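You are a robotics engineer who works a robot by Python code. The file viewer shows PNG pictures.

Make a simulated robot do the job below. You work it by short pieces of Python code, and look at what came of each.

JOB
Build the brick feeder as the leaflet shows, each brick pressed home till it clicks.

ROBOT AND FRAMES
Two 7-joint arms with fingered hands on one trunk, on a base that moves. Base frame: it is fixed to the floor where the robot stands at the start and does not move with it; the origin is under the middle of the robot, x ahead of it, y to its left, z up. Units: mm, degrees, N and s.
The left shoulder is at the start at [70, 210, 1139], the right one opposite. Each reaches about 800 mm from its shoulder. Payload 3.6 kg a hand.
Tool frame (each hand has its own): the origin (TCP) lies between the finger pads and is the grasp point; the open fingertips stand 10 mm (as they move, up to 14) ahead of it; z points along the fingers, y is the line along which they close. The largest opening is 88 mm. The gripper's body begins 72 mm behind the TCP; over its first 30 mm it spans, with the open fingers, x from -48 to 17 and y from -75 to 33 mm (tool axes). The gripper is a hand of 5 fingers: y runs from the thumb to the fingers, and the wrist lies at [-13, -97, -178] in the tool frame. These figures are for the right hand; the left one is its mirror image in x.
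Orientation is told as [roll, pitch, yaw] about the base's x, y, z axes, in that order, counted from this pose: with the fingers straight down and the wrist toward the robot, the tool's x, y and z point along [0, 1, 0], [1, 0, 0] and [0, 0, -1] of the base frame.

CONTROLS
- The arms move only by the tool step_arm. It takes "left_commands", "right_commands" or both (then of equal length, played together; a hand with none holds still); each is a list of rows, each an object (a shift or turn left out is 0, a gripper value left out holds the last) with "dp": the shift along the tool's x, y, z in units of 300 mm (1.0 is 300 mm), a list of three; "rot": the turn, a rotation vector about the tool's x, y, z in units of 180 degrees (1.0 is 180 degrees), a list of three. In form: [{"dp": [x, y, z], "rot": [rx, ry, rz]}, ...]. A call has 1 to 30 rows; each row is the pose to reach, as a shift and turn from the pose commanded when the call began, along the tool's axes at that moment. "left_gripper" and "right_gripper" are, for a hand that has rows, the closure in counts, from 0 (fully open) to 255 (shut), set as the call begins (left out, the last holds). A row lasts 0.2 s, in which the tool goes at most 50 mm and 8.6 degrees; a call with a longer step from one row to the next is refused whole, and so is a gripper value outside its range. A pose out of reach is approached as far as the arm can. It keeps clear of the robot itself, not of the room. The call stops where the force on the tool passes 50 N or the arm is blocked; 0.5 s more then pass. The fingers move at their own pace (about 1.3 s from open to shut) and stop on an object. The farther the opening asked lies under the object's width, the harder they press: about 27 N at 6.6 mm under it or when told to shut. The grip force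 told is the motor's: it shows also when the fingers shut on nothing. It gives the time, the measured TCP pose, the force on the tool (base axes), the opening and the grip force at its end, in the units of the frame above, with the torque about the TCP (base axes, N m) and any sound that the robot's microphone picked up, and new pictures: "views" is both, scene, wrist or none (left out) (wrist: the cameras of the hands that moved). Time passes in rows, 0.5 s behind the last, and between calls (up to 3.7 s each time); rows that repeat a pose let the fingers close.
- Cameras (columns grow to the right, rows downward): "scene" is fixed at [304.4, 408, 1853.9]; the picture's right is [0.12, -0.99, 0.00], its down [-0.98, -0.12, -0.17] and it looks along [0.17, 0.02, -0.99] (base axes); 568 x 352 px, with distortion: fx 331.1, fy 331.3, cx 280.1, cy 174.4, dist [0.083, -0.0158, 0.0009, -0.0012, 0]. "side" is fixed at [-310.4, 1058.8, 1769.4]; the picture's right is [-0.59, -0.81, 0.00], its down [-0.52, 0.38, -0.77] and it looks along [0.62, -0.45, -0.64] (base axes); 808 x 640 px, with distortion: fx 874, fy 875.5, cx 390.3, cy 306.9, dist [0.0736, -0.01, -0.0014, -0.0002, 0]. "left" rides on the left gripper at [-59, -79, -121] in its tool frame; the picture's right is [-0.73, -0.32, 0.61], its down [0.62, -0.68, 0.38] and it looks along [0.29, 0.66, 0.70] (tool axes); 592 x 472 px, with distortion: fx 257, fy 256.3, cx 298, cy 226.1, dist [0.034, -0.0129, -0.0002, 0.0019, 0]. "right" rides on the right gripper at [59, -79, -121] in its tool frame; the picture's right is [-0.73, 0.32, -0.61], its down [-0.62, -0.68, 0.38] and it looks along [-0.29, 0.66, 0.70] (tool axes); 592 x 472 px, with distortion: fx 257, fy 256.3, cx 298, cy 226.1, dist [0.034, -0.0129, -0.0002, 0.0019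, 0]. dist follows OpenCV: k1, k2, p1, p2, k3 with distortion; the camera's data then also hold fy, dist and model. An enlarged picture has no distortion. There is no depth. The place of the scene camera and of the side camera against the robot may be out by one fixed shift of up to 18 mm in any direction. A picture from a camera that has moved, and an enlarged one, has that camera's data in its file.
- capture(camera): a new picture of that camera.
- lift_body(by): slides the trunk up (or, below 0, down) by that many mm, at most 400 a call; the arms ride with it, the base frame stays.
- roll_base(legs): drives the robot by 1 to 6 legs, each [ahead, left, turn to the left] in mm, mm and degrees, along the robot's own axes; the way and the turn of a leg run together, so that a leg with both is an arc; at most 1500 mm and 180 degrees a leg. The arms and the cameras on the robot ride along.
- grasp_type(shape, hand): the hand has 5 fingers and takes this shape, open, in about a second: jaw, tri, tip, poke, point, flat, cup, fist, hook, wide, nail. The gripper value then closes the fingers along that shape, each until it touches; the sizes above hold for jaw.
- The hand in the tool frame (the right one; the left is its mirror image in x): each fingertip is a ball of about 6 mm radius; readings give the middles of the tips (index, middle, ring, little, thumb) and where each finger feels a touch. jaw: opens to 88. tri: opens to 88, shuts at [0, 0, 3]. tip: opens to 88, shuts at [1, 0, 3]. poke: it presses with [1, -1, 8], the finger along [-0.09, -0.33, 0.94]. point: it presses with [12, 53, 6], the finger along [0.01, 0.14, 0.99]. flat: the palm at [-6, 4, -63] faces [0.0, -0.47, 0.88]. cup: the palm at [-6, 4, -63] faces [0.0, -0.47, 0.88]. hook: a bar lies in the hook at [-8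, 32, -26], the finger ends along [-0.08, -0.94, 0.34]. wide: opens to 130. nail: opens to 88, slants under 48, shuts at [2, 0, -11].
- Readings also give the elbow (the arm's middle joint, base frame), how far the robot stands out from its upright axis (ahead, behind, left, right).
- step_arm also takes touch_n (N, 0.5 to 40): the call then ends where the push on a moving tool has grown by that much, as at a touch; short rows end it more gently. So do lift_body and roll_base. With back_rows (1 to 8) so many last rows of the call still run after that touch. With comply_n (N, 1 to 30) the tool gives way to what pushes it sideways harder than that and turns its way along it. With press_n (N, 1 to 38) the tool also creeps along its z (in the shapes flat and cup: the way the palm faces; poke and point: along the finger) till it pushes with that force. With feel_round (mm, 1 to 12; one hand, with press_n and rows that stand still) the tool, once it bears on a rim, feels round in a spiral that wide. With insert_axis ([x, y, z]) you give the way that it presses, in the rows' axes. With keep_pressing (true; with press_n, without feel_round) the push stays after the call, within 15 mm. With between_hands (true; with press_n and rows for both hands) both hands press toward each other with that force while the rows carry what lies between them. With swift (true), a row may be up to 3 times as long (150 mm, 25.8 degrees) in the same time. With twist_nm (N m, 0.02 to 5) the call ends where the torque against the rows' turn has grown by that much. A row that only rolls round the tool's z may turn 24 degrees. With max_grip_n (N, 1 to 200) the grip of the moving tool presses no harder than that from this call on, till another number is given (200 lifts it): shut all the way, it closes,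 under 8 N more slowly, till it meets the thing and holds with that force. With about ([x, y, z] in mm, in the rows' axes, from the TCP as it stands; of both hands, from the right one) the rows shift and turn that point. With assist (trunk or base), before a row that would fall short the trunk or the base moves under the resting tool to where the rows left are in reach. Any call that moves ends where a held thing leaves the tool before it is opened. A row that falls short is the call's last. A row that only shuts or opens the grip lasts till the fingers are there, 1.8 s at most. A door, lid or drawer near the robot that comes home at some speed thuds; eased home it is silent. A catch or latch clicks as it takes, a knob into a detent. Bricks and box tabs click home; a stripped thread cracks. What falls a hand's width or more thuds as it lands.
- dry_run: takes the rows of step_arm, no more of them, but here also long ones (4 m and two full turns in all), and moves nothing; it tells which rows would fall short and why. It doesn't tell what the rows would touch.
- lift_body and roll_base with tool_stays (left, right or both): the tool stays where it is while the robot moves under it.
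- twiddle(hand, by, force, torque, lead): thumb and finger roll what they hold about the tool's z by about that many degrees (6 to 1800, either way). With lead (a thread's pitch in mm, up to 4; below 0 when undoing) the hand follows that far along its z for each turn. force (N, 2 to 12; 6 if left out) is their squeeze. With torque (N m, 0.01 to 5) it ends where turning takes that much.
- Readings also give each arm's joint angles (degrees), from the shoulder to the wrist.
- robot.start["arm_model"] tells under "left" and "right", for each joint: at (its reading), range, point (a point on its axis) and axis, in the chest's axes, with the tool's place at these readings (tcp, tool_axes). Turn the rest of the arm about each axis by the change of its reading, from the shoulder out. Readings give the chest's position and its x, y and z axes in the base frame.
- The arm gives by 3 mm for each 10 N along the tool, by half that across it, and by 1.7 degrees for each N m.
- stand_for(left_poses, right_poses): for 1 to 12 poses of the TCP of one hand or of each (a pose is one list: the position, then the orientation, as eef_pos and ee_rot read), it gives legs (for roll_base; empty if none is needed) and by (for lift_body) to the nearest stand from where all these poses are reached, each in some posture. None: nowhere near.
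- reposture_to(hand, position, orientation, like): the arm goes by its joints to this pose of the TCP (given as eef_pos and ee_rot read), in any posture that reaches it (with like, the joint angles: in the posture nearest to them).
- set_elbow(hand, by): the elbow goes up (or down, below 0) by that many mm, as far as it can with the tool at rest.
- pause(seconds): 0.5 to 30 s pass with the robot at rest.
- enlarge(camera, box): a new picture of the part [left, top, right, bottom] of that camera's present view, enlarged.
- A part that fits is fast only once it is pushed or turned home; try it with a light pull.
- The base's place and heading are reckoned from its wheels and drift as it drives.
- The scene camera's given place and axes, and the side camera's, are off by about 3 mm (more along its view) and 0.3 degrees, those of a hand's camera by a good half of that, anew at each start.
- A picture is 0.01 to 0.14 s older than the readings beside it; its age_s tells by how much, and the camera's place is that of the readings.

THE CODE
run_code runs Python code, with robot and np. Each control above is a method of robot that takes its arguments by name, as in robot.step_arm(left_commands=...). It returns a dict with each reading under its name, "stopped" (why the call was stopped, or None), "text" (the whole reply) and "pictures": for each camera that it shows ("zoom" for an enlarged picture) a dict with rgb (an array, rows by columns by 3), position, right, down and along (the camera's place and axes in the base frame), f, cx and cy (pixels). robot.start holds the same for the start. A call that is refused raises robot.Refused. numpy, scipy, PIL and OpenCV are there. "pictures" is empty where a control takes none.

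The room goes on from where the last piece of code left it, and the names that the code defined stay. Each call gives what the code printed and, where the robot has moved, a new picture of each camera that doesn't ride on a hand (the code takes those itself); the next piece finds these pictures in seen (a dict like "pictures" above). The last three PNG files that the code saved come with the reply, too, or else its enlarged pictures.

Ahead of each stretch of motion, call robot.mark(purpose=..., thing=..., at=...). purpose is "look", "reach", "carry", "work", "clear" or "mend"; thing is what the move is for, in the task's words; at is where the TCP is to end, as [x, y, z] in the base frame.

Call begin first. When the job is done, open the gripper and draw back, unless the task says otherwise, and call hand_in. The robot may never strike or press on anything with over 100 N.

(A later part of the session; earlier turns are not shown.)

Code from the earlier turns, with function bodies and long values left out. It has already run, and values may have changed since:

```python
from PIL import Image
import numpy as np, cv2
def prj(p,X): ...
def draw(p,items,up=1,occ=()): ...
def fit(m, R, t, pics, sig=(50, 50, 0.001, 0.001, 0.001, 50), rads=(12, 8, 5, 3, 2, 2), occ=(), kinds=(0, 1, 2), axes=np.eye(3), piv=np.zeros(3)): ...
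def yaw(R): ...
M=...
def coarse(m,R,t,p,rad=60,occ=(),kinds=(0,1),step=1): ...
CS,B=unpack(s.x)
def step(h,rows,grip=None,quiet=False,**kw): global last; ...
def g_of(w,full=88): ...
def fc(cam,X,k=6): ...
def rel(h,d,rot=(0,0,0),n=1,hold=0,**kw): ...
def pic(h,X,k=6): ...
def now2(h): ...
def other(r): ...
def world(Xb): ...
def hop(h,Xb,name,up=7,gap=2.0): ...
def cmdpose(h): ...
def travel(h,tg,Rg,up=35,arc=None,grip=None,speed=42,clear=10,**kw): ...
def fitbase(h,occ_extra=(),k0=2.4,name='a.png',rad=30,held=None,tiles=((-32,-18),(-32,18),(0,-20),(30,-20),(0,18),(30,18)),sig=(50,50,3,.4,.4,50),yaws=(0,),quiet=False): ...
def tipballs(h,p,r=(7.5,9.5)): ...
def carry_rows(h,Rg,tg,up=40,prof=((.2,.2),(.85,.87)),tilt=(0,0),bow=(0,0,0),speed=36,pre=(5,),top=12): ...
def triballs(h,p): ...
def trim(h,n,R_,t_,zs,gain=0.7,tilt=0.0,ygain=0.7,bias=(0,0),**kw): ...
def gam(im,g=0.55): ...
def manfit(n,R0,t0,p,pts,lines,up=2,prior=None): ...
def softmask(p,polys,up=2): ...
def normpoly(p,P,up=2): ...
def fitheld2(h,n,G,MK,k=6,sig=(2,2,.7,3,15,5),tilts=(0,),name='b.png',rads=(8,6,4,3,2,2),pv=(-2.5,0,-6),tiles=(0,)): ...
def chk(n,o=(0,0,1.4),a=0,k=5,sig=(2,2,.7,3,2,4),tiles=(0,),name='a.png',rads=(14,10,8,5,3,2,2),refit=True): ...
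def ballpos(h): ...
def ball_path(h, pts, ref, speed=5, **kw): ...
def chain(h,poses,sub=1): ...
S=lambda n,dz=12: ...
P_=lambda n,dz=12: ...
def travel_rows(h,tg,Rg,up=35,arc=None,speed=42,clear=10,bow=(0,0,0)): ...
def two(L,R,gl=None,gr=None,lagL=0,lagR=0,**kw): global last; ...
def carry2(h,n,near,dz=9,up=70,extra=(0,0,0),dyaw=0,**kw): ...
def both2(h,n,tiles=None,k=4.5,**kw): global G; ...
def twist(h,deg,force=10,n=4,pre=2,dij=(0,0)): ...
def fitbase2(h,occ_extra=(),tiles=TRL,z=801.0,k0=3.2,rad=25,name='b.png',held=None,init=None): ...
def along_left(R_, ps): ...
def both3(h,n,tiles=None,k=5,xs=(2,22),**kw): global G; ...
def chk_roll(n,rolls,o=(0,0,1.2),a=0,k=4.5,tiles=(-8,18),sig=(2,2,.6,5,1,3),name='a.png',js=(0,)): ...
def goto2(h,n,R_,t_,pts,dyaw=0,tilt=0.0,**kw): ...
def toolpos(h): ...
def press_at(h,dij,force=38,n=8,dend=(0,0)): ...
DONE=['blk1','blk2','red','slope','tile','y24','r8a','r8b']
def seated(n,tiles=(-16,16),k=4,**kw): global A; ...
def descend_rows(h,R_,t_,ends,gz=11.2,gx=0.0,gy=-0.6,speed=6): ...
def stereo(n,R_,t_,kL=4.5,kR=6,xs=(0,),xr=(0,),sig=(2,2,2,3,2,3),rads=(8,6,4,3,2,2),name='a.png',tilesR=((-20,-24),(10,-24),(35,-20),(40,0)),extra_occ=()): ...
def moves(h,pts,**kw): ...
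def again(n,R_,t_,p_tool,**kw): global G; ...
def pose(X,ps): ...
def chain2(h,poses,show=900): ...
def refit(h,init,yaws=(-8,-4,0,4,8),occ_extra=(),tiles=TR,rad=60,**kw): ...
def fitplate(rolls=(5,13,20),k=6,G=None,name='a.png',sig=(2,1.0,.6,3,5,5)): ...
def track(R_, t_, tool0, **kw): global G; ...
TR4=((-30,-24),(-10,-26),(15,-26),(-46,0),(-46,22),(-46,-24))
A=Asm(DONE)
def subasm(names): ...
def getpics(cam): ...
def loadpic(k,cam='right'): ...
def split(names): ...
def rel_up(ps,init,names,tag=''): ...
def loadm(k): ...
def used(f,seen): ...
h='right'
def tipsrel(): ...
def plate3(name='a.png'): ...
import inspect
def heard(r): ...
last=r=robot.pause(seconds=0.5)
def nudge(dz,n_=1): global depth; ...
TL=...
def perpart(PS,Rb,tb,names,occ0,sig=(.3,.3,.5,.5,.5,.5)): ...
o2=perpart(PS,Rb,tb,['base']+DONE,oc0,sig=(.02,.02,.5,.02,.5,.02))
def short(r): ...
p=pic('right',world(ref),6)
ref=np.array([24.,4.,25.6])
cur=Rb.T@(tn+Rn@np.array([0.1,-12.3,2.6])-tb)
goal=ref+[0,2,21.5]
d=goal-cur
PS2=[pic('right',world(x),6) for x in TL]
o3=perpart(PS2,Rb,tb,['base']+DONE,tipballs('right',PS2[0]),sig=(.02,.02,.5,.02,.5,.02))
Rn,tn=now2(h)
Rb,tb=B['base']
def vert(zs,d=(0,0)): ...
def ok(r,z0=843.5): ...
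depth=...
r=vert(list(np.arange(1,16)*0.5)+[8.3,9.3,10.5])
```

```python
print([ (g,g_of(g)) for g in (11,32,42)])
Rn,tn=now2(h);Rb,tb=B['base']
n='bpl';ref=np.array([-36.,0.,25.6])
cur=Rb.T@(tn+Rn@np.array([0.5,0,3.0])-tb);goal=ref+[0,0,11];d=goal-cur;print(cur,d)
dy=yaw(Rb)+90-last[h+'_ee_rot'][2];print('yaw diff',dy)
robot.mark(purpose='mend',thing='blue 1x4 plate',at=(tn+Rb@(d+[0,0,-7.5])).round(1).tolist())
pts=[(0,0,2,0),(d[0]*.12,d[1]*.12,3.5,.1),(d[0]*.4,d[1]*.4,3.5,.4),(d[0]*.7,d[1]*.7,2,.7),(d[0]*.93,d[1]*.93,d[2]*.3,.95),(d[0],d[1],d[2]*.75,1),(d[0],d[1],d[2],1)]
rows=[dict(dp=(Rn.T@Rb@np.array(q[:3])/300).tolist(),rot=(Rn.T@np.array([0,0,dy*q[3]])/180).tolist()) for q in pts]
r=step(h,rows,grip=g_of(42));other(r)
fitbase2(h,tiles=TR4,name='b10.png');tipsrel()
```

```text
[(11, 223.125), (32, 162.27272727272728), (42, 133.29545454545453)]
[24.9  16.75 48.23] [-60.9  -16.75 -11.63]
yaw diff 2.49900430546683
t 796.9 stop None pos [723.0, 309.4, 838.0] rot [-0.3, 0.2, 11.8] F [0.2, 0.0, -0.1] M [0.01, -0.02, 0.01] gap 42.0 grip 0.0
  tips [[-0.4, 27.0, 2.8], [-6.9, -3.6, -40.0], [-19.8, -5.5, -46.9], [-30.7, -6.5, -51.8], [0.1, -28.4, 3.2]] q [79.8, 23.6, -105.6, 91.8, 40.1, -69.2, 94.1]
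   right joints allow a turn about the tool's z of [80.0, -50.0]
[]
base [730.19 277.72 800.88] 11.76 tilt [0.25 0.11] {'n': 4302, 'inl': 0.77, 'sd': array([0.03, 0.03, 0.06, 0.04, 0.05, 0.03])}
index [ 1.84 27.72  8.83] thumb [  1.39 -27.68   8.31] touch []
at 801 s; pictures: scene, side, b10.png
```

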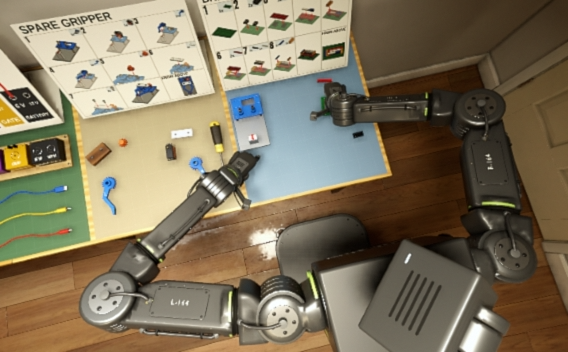

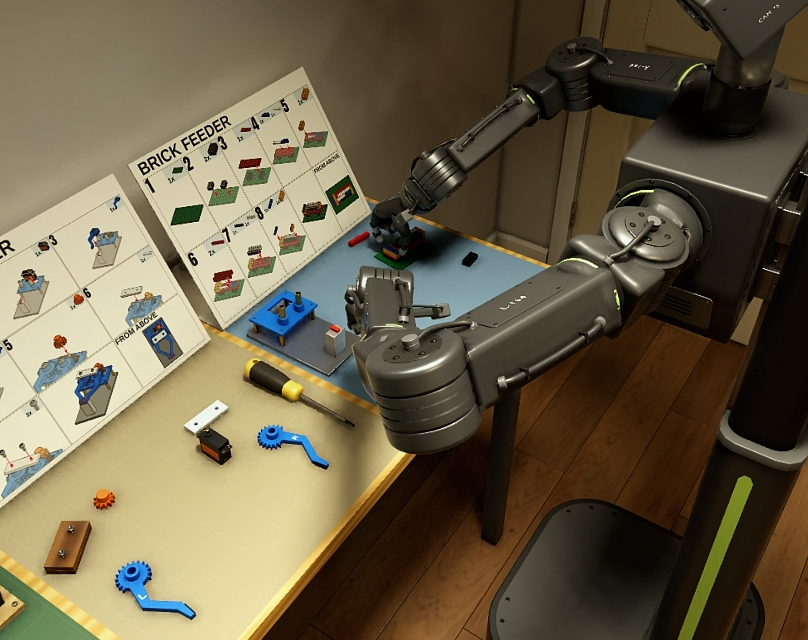

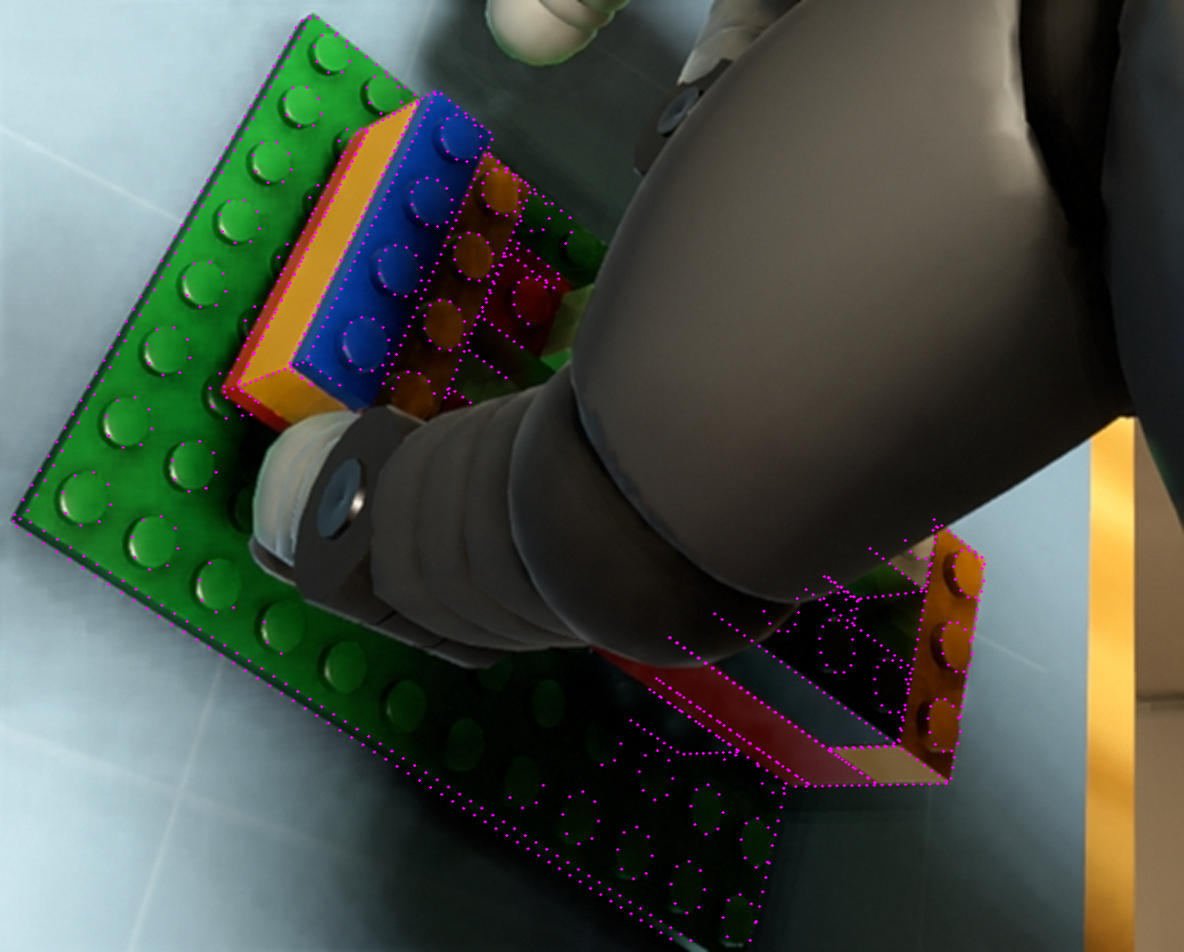

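```python
Rn,tn=now2(h);Rb,tb=B['base']
robot.mark(purpose='mend',thing='blue 1x4 plate',at=(tn+Rb@np.array([-1.2,0,-5.4])).round(1).tolist())
r=moves(h,[(-0.8,0,-2.5),(-1.2,0,-4.6),(-1.2,0,-5.4)],grip=g_of(37),quiet=True);short(r)
fitbase2(h,tiles=TR4,name=None);m_=tipsrel()
p=pic('right',world(ref),5);Image.fromarray(gam(cv2.resize(p['rgb'],None,fx=2,fy=2,interpolation=cv2.INTER_CUBIC),.6)).save('b11.png')
```

```text
804.0 [722.4, 310.7, 832.7] [0.0, -0.3, 0.6] None [] None
base [729.48 276.96 801.92] 11.9 tilt [0.31 0.18] {'n': 4161, 'inl': 0.79, 'sd': array([0.03, 0.03, 0.05, 0.04, 0.06, 0.03])}
index [-0.3  24.49  2.05] thumb [  0.93 -24.72   4.43] touch []
at 808 s; pictures: scene, side, b11.png
```

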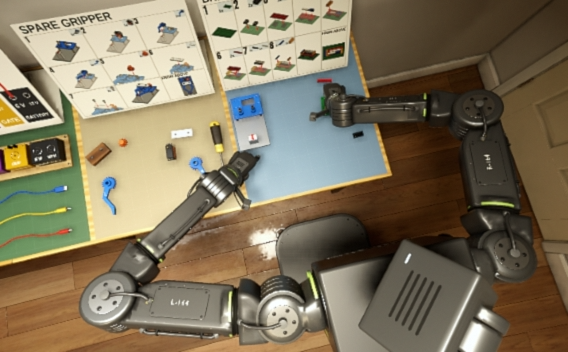

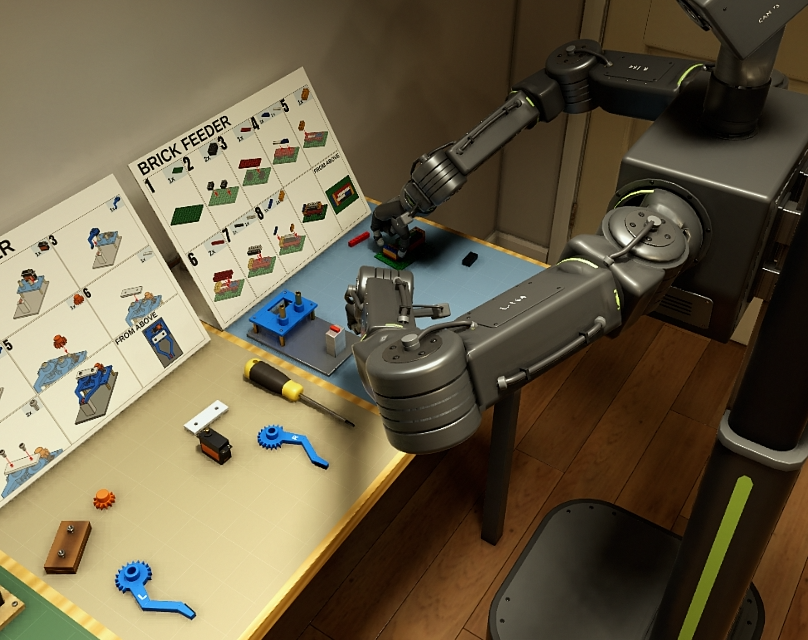

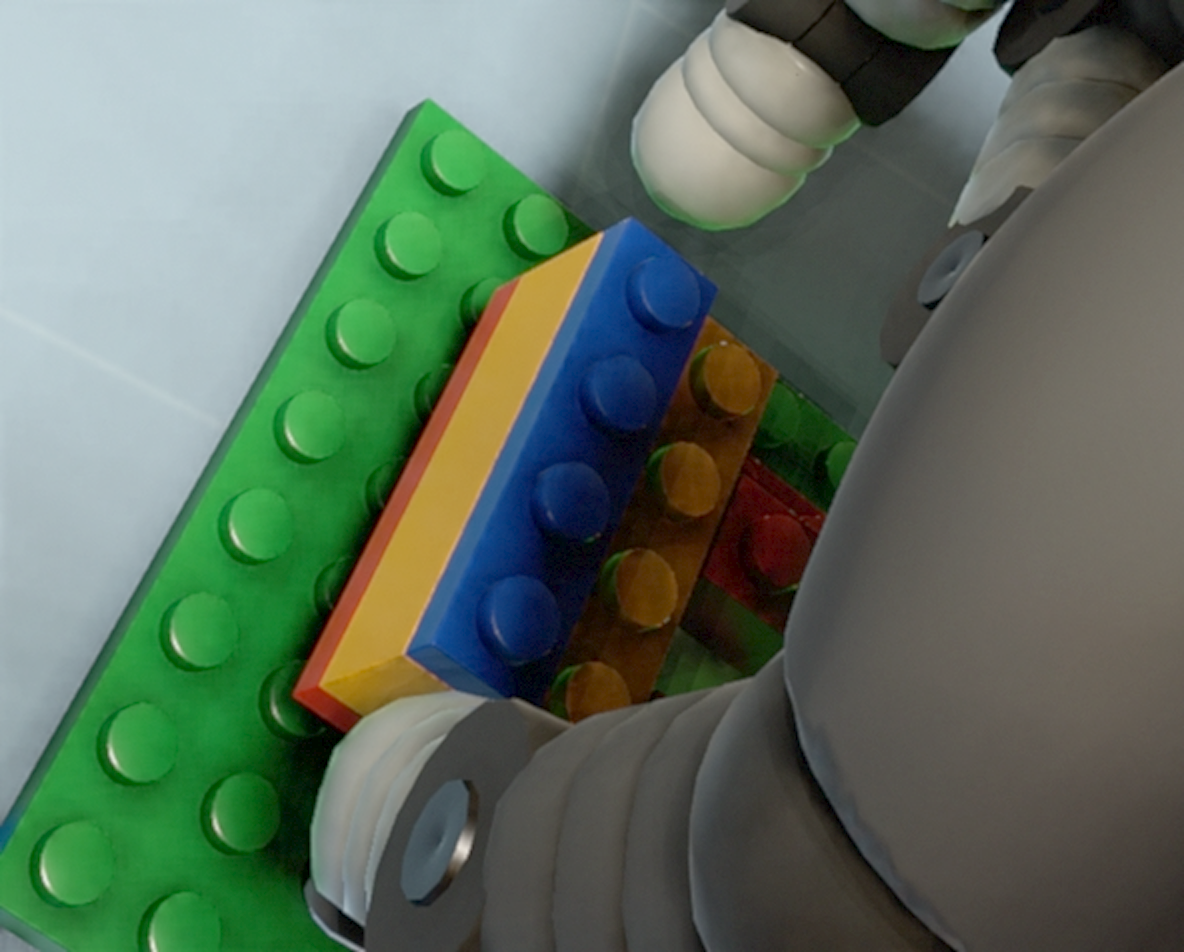

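```python
Rn,tn=now2(h);BB0=B['base']
robot.mark(purpose='work',thing='blue 1x4 plate (light pull)',at=(tn+[0,0,4]).round(1).tolist())
r=rel(h,[0,0,0],n=5,grip=255,max_grip_n=3);other(r);tipsrel()
if r[h+'_finger_gap']>27:
    r=vert([0.6,1.4,2.3,3.2,4.0,4.0]);print(r[h+'_finger_gap'],r[h+'_grasp_force']);other(r);tipsrel()
p=pic('right',world(ref+[10,0,-8]),3.5);Image.fromarray(draw(p,[(A,)+BB0],2,occ=tipballs(h,p))).save('b12.png')
ps=fc('side',world([-10,0,14]),10);Image.fromarray(gam(draw(ps,[],1),.6)).save('b13.png')
pl=pic('left',world([-10,0,14]),6);Image.fromarray(gam(draw(pl,[],2),.6)).save('b14.png')
```

```text
t 812.0 stop None pos [722.3, 311.7, 833.2] rot [-0.3, 0.1, 11.8] F [-0.2, 0.2, 1.9] M [0.01, 0.0, -0.03] gap 28.2 grip 3.2
  tips [[0.1, 19.3, 3.0], [-6.7, -3.4, -44.2], [-20.9, -5.6, -51.1], [-31.2, -6.8, -55.1], [0.6, -20.8, 1.9]] q [79.3, 23.2, -105.6, 91.3, 39.7, -69.0, 94.3]
   left_mean force [0.1, 0.03, 0.01]
   right_mean force [0.19, 0.16, 0.76]
   right_touch [[0.1, 14.6, 5.1], None, None, None, [0.1, -17.0, 4.8]]
   right joints allow a turn about the tool's z of [80.0, -50.0]
[]
index [ 0.44 19.27  3.37] thumb [ -0.18 -20.83   4.32] touch [array([ 0.43, 14.58,  1.25]), array([  0.35, -17.02,   1.44])]
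813.7 [723.6, 313.3, 836.4] [0.4, -0.5, 1.0] [[-0.4, 13.6, 7.2], None, None, None, [-0.3, -15.2, 6.0]] [] None
24.9 3.0
[]
index [-0.11 16.92  7.07] thumb [ -0.35 -16.99   7.86] touch [array([ 0.41, 14.33,  2.86]), array([  0.27, -14.47,   3.97])]
at 816 s; pictures: scene, side, b12.png, b13.png, b14.png
```

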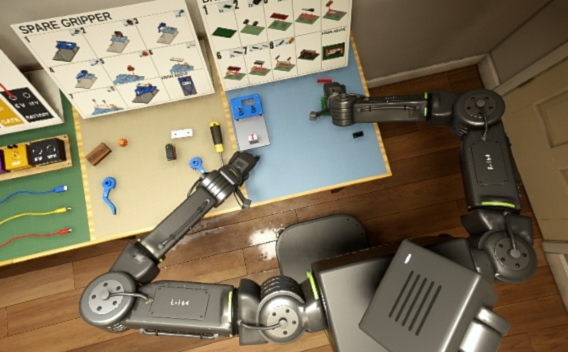

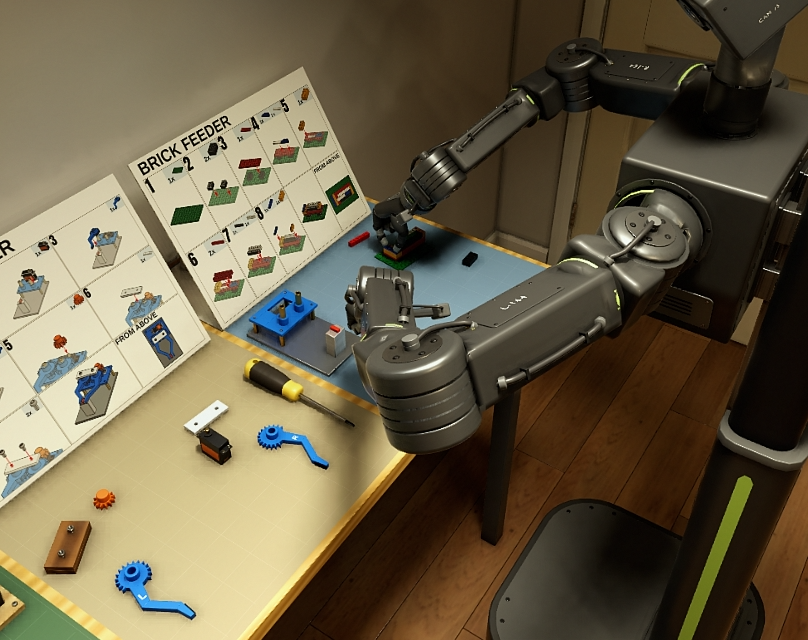

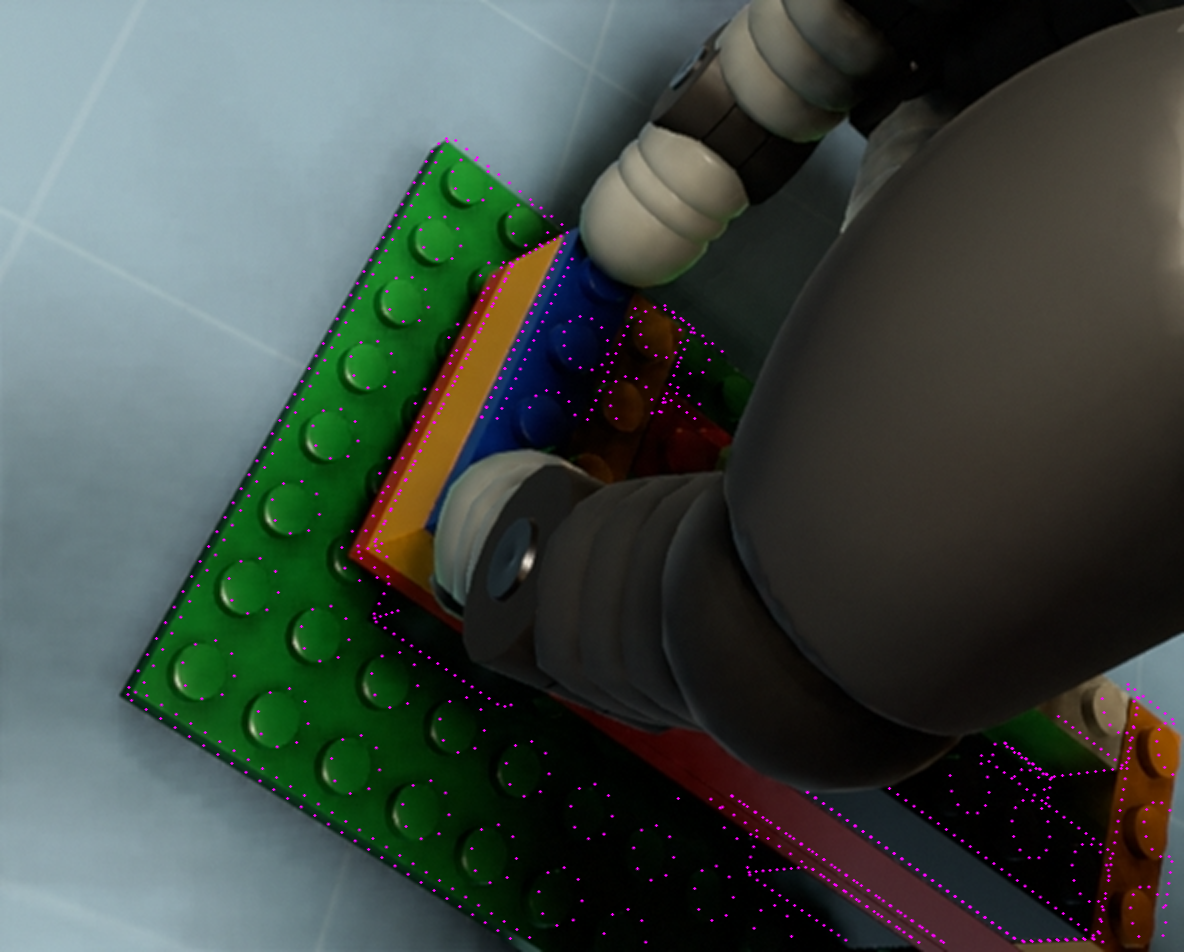

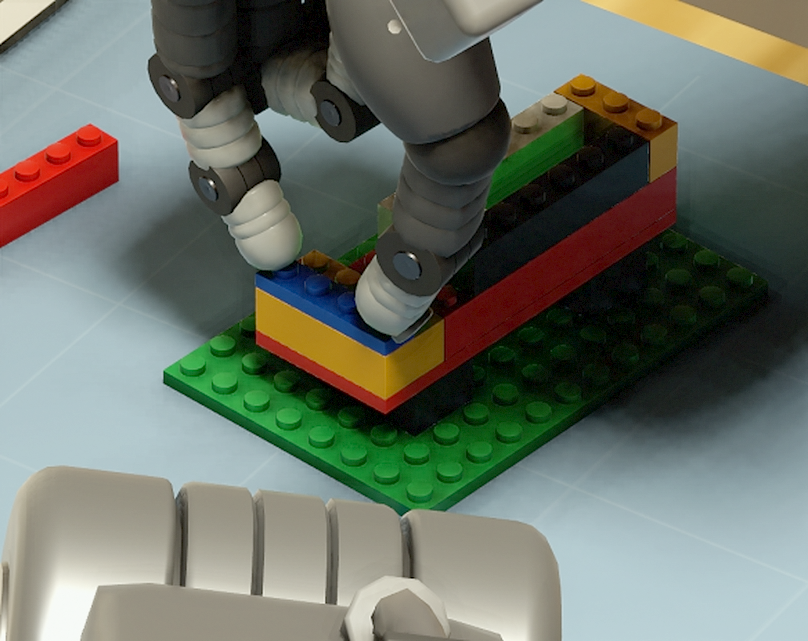

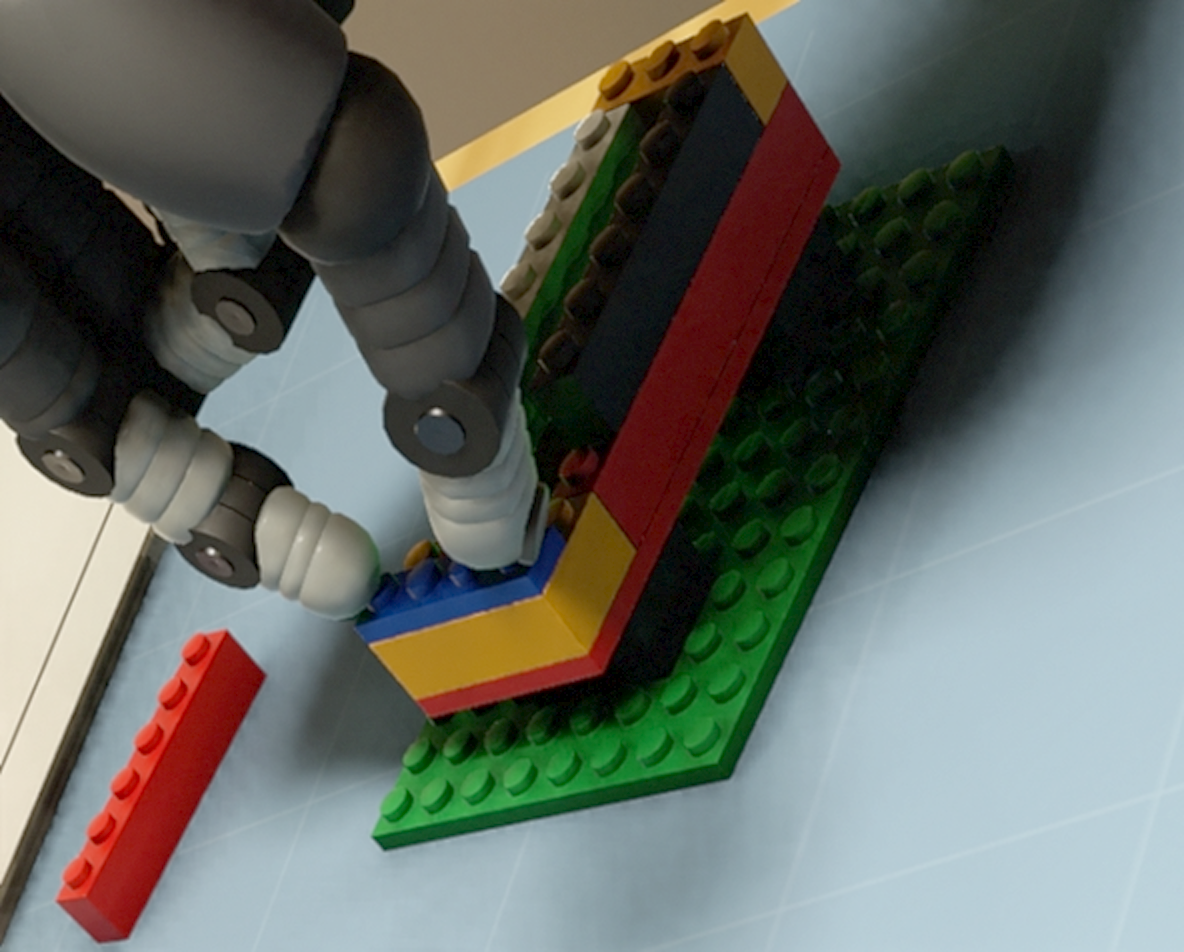

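```python
Rb,tb=B['base']
for k in ('r6','b24'):
    R_,t_=B[k][:2];print(k,t_.round(1),round(yaw(R_)+90,1),'rel',(Rb.T@(t_-tb)).round(1),round(yaw(Rb.T@R_),1))
R_,t_=B['r6'][:2]
pl=pic('left',t_+[0,0,5],6);ps=fc('side',t_+[0,0,5],12)
Image.fromarray(np.hstack([cv2.resize(draw(q,[(M['r6'],R_,t_)],1),(740,590)) for q in (pl,ps)])).save('d1.png')
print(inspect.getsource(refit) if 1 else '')
```

```text
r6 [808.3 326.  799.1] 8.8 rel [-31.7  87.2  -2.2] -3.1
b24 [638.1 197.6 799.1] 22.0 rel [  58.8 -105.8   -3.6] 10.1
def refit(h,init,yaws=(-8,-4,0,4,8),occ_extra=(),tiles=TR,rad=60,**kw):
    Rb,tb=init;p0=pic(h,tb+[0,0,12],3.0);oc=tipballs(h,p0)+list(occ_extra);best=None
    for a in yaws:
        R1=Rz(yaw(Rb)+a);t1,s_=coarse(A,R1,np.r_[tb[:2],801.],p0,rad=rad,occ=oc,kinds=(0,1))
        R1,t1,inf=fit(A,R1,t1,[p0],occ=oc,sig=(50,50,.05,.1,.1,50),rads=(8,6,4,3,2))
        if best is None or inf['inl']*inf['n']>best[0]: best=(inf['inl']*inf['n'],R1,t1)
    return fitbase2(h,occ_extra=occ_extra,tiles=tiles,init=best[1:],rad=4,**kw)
at 818 s; pictures: d1.png
```

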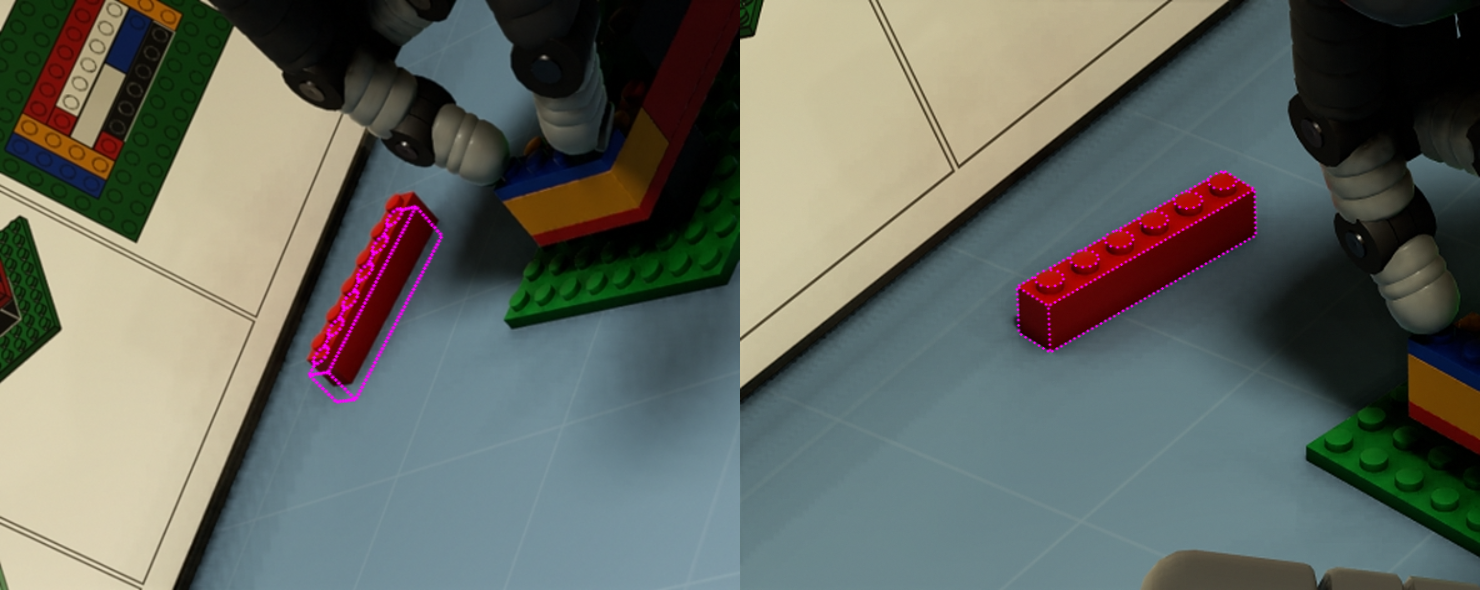

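```python
Rn,tn=now2(h)
robot.mark(purpose='mend',thing='blue 1x4 plate (light pull)',at=(tn+[0,0,-5]).round(1).tolist())
last=r=robot.grasp_type(shape='nail',hand=h);short(r)
r=rel(h,[0,0,0],n=1,grip=g_of(39));other(r)
fitbase2(h,tiles=TR4,name=None);tipsrel()
def views(name,k=14):
    ps=fc('side',world(ref+[0,0,3]),k*1.3);pl=pic('left',world(ref+[0,0,3]),k*.8);pr=pic('right',world(ref+[0,0,3]),4)
    Image.fromarray(gam(np.hstack([cv2.resize(q['rgb'],(700,560),interpolation=cv2.INTER_CUBIC) for q in (pl,ps,pr)]),.6)).save(name);return pl,ps,pr
V=views('e1.png')
```

```text
820.8 [723.5, 313.3, 836.0] [0.6, -0.9, 0.0] None [] None
t 822.6 stop None pos [723.5, 313.3, 836.2] rot [-0.3, 0.2, 11.8] F [0.9, -0.4, -0.5] M [0.0, -0.02, 0.04] gap 38.9 grip 0.1
  tips [[0.2, 25.3, -9.9], [-6.8, -3.3, -38.7], [-21.3, -6.0, -45.9], [-29.9, -7.2, -52.2], [1.8, -26.7, -11.6]] q [79.6, 23.3, -105.4, 91.6, 40.0, -69.3, 94.1]
   left_mean force [0.0, -0.05, -0.07]
   right_mean force [-0.03, -0.08, 0.08]
   right joints allow a turn about the tool's z of [70.0, -50.0]
[]
base [728.43 276.71 801.84] 12.29 tilt [0.1  0.17] {'n': 2662, 'inl': 0.81, 'sd': array([0.06, 0.03, 0.08, 0.05, 0.08, 0.04])}
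index [-0.07 28.4  20.77] thumb [ -2.1  -23.59  22.43] touch []
at 827 s; pictures: scene, side
```

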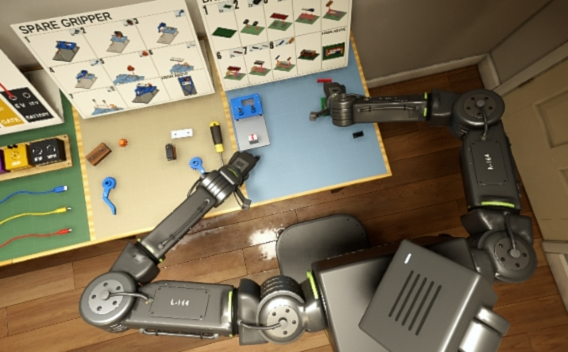

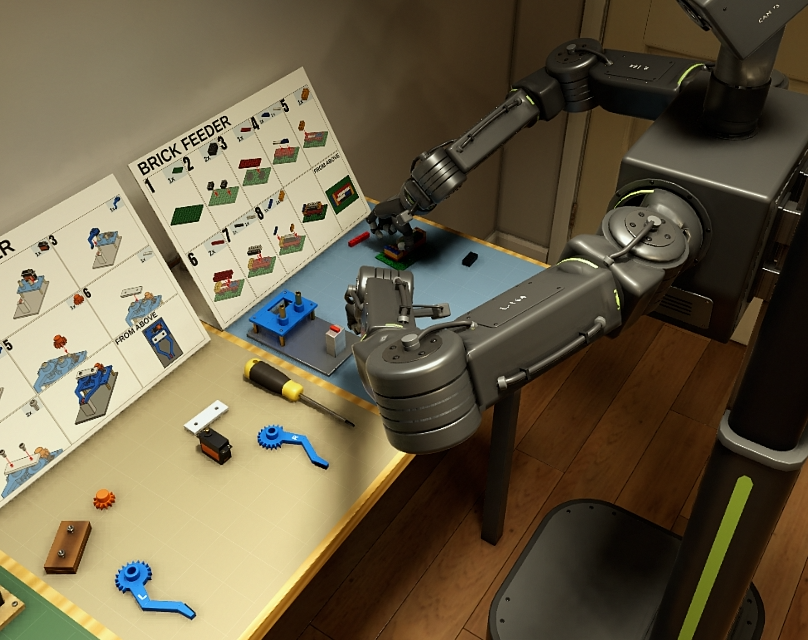

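```python
def views(name,dz=3,k=6):
    X=world(ref+[0,0,dz]);ps=fc('side',X,k*2.6);pl=pic('left',X,k*1.5);pr=pic('right',X,3.6)
    Image.fromarray(gam(np.hstack([cv2.resize(q['rgb'],(950,756),interpolation=cv2.INTER_CUBIC) for q in (pl,pr)]),.6)).save(name);return pl,ps,pr
V=views('e1.png',dz=10)
```

```text
at 830 s; pictures: e1.png
```

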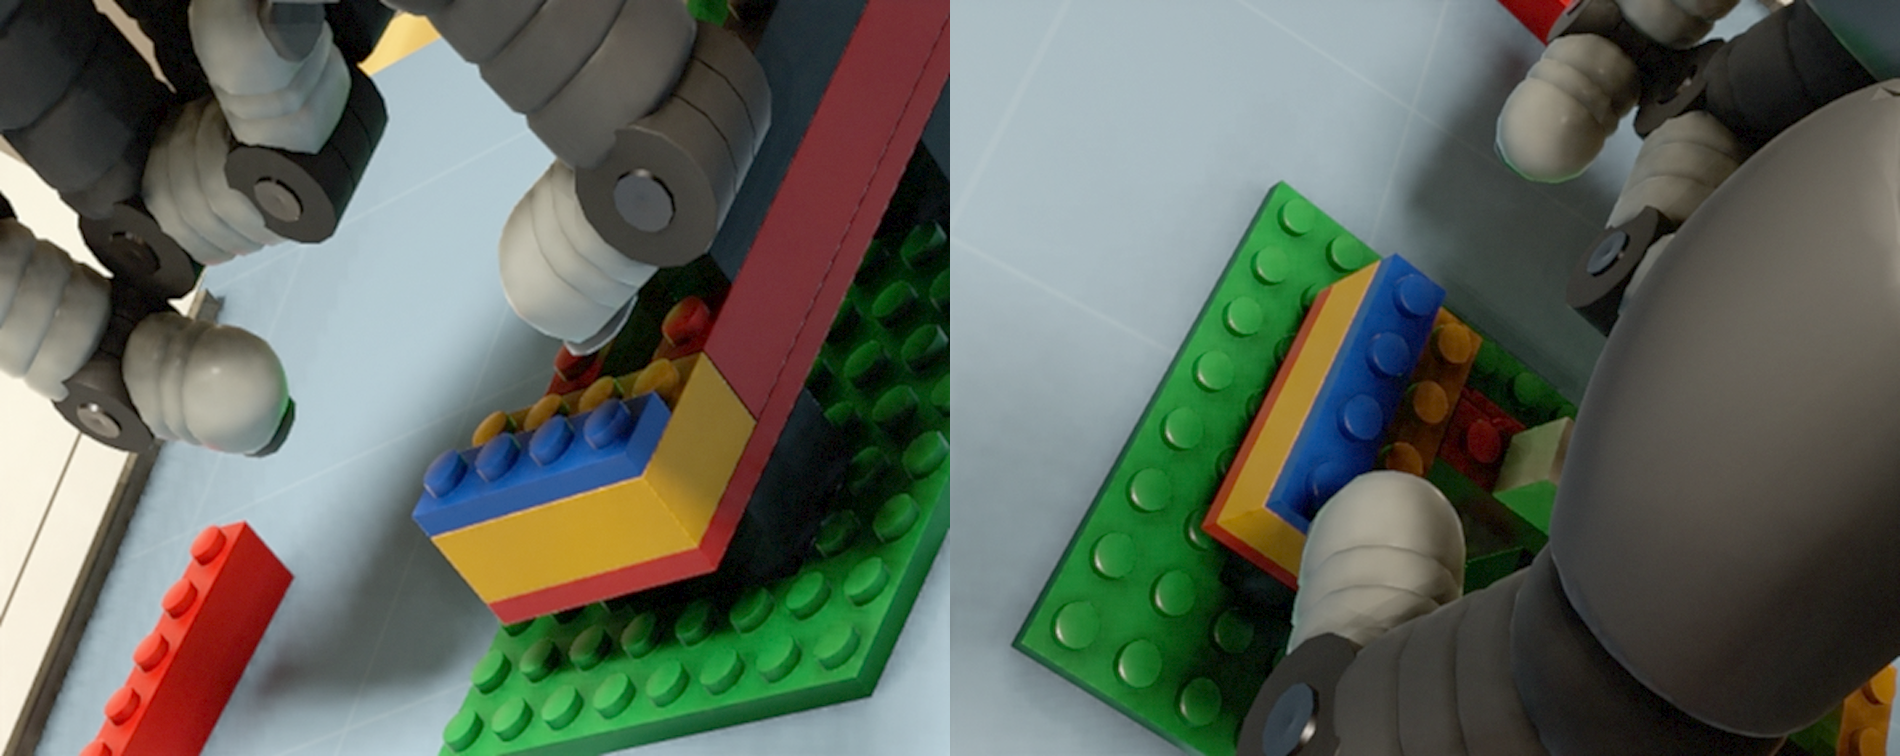

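```python
Rn,tn=now2(h);Rb,tb=B['base']
robot.mark(purpose='reach',thing='blue 1x4 plate (light pull)',at=(tn+Rb@np.array([1.0,-2.3,-12.6])).round(1).tolist())
r=moves(h,[(0.6,-1.5,-3),(1,-2.3,-8),(1,-2.3,-11.5),(1,-2.3,-12.6)],grip=g_of(33),quiet=True);short(r);print(r[h+'_finger_gap'])
fitbase2(h,tiles=TR4,name=None);tipsrel()
V=views('e2.png',dz=3)
```

```text
833.0 [721.5, 311.7, 824.5] [0.2, -0.5, 0.4] None [] None
33.4
base [725.59 276.16 800.35] 12.18 tilt [0.29 0.06] {'n': 2411, 'inl': 0.8, 'sd': array([0.05, 0.04, 0.06, 0.05, 0.07, 0.03])}
index [-0.82 25.05  9.06] thumb [ -1.16 -20.55   8.47] touch []
at 838 s; pictures: scene, side, e2.png
```

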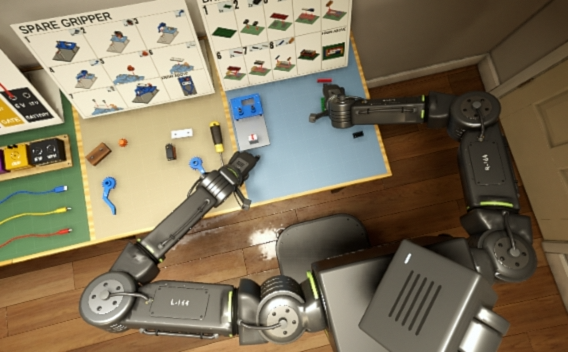

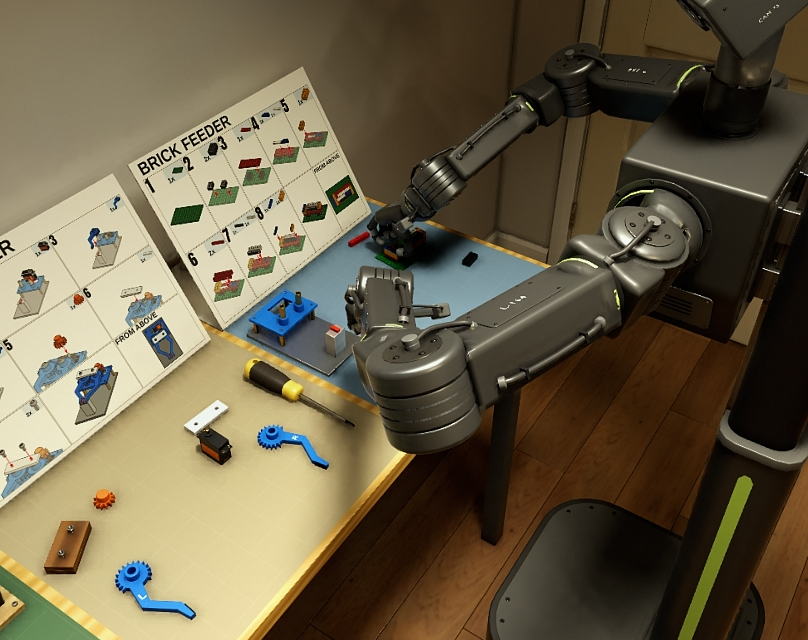

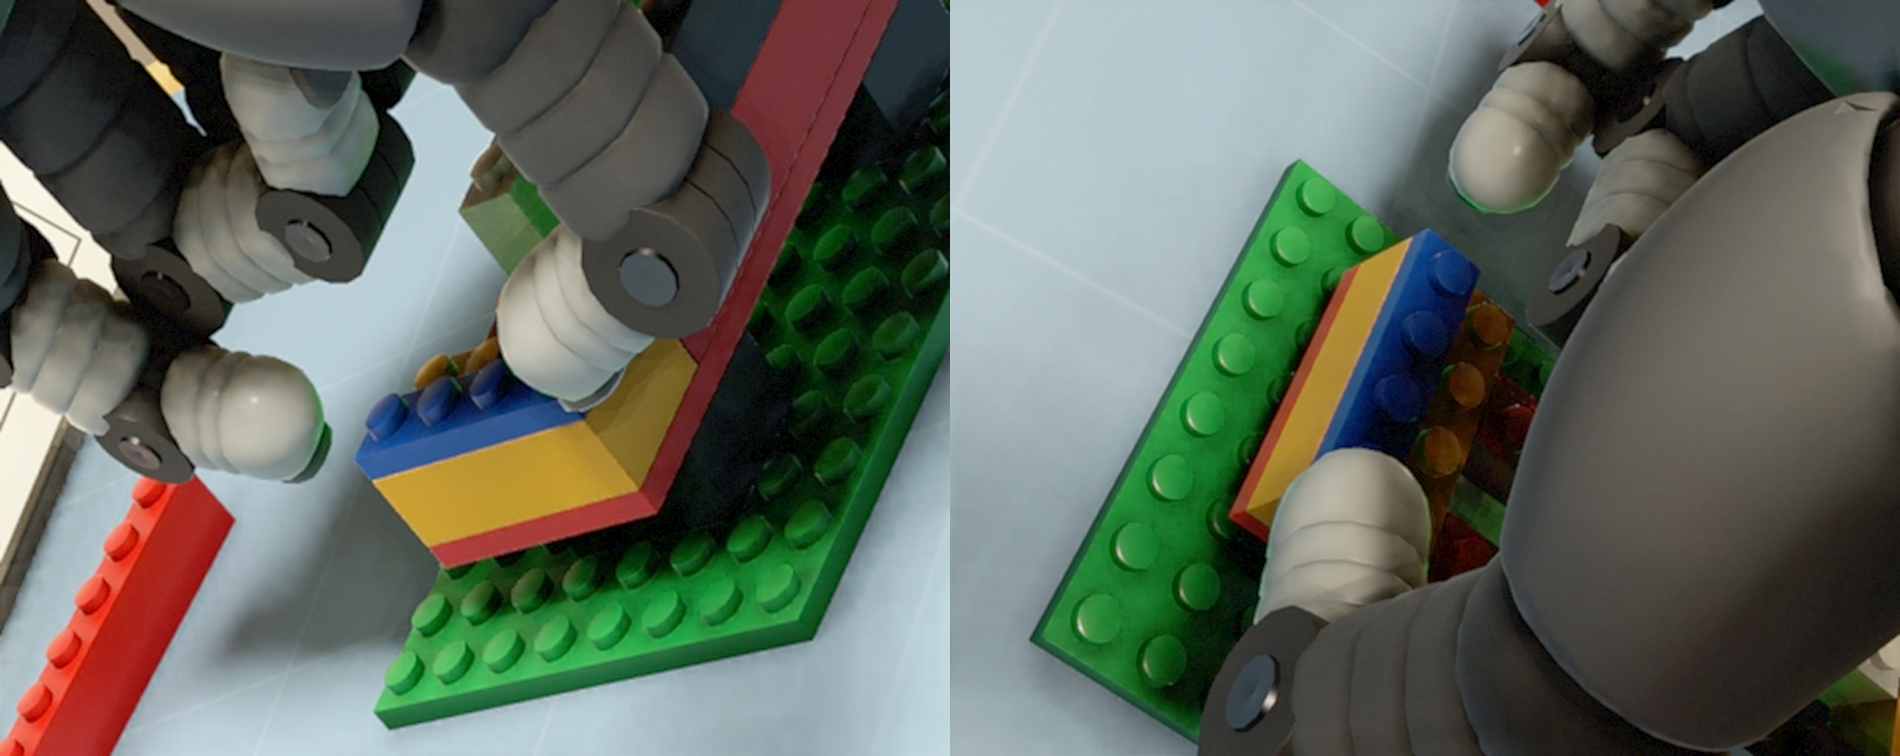

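```python
for k in range(2):
    last=r=robot.pause(seconds=15);short(r);print(r['left_eef_pos'],r['left_wrist_force'],r.get('left_touch'),r['left_finger_gap'])
print(r['text'])
```

```text
854.5 [721.4, 311.6, 824.5] [-0.2, -0.8, 0.6] None [] None
[462.3, 515.4, 893.6] [0.4, -0.3, 0.1] None 80.1
869.6 [721.4, 311.6, 824.5] [0.7, 0.1, 0.5] None [] None
[462.3, 515.4, 893.6] [0.2, 0.6, -0.3] None 80.1
time: 869.6
left_eef_pos: [462.3, 515.4, 893.6]
left_ee_rot: [-0.1, -0.1, -24.6]
left_wrist_force: [0.2, 0.6, -0.3]
left_mean force: [-0.02, 0.01, 0.01]
left_moment: [-0.01, 0.03, -0.02]
left_finger_gap: 80.1
left_grasp_force: 0.1
left_shape: nail
left_fingertips: [[-0.3, 47.9, 2.8], [6.8, -3.0, -40.4], [21.6, -6.4, -47.4], [30.0, -6.6, -51.9], [-1.0, -50.8, 0.4]]
left_joint angles: [103.4, 78.5, -127.3, 130.8, 66.6, -33.6, 14.4]
left_elbow: [134.8, 692.7, 1178.7]
right_eef_pos: [721.4, 311.6, 824.5]
right_ee_rot: [-0.3, 0.2, 11.8]
right_wrist_force: [0.7, 0.1, 0.5]
right_mean force: [-0.05, 0.06, 0.04]
right_moment: [-0.02, 0.03, -0.02]
right_finger_gap: 32.8
right_grasp_force: 0.1
right_shape: nail
right_fingertips: [[0.9, 22.8, -10.7], [-7.1, -2.2, -40.9], [-21.3, -6.0, -45.9], [-31.5, -7.5, -51.3], [1.4, -22.8, -11.4]]
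right_joint angles: [78.1, 22.8, -105.7, 90.4, 38.6, -68.5, 94.6]
right_elbow: [608.8, 4.4, 1103.8]
trunk travel left (down, up): [-712.0, 228.0]
robot x, y, heading: [169.8, 163.7, 20.6]
stands out: [626.0, 267.0, 578.0, 373.0]
chest position: [169.4, 166.8, 1176.4]
chest axes: [[0.9354, 0.3536, -0.0026], [-0.3536, 0.9354, -0.001], [0.0021, 0.0019, 1.0]]
at 870 s; pictures: scene, side
```

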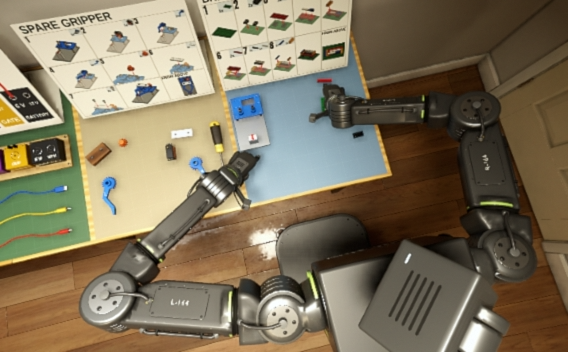

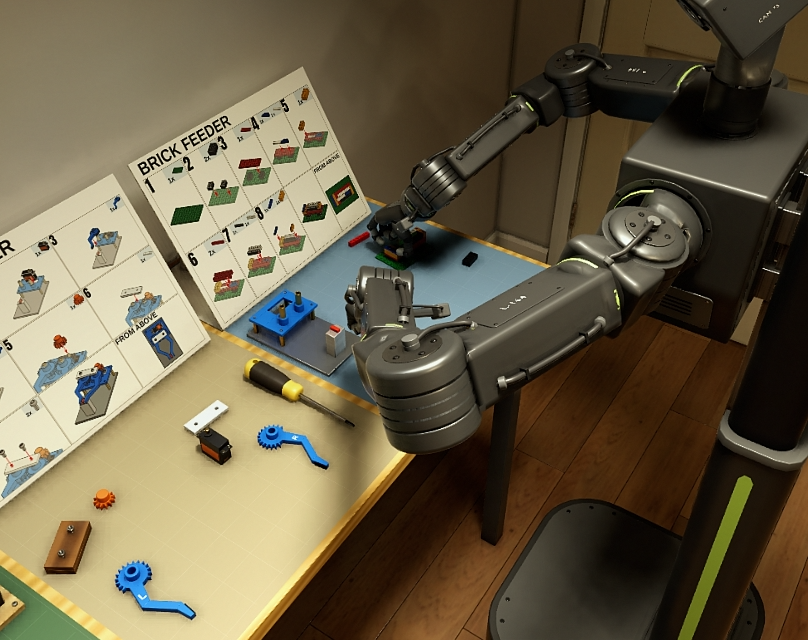

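```python
Rb,tb=B['base']
def reg(p,cam,k):
    p0=pic(cam,world([-10,0,14]),k) if cam!='side' else fc('side',world([-10,0,14]),k)
    oc=tipballs('right',V[2]);t0,s_=coarse(A,Rb,tb,p0,rad=35,occ=oc,kinds=(0,1));R2,t2,inf=fit(A,Rb,t0,[p0],occ=oc,sig=(50,50,.05,.1,.1,1),rads=(8,6,4,3,2))
    return R2,t2,oc
out=[]
for cam,k0,k1 in (('left',5.5,9),('right',3.2,5)):
    R2,t2,oc=reg(None,cam,k0);q=pic(cam,t2+R2@(ref+[0,8,2]),k1)
    t2,s_=coarse(A,R2,t2,q,rad=25,occ=oc,kinds=(0,1))
    R2,t2,inf=fit(A,R2,t2,[q],occ=oc,sig=(50,50,.5,.1,.1,.5),rads=(6,4,3,2));print(cam,inf['n'],inf['inl']);out.append((q,R2,t2))
ims=[]
for q,R2,t2 in out:
    im=cv2.resize(gam(q['rgb'],.6),None,fx=1.6,fy=1.6,interpolation=cv2.INTER_CUBIC).copy()
    for jj in (21.3,-17):
      for zz,col in ((0,(255,0,0)),(1.6,(0,255,0)),(3.2,(255,0,255))):
        for ii in np.arange(-4,4.1,1):
            u,v=prj(q,t2+R2@(ref+[ii,jj,zz]))[0]*1.6+.3;cv2.circle(im,(int(round(u)),int(round(v))),2 if ii==0 else 1,col,-1)
    ims.append(im)
Image.fromarray(np.hstack(ims)).save('e3.png')
```

```text
left 704 0.67
right 418 0.83
at 876 s; pictures: e3.png
```

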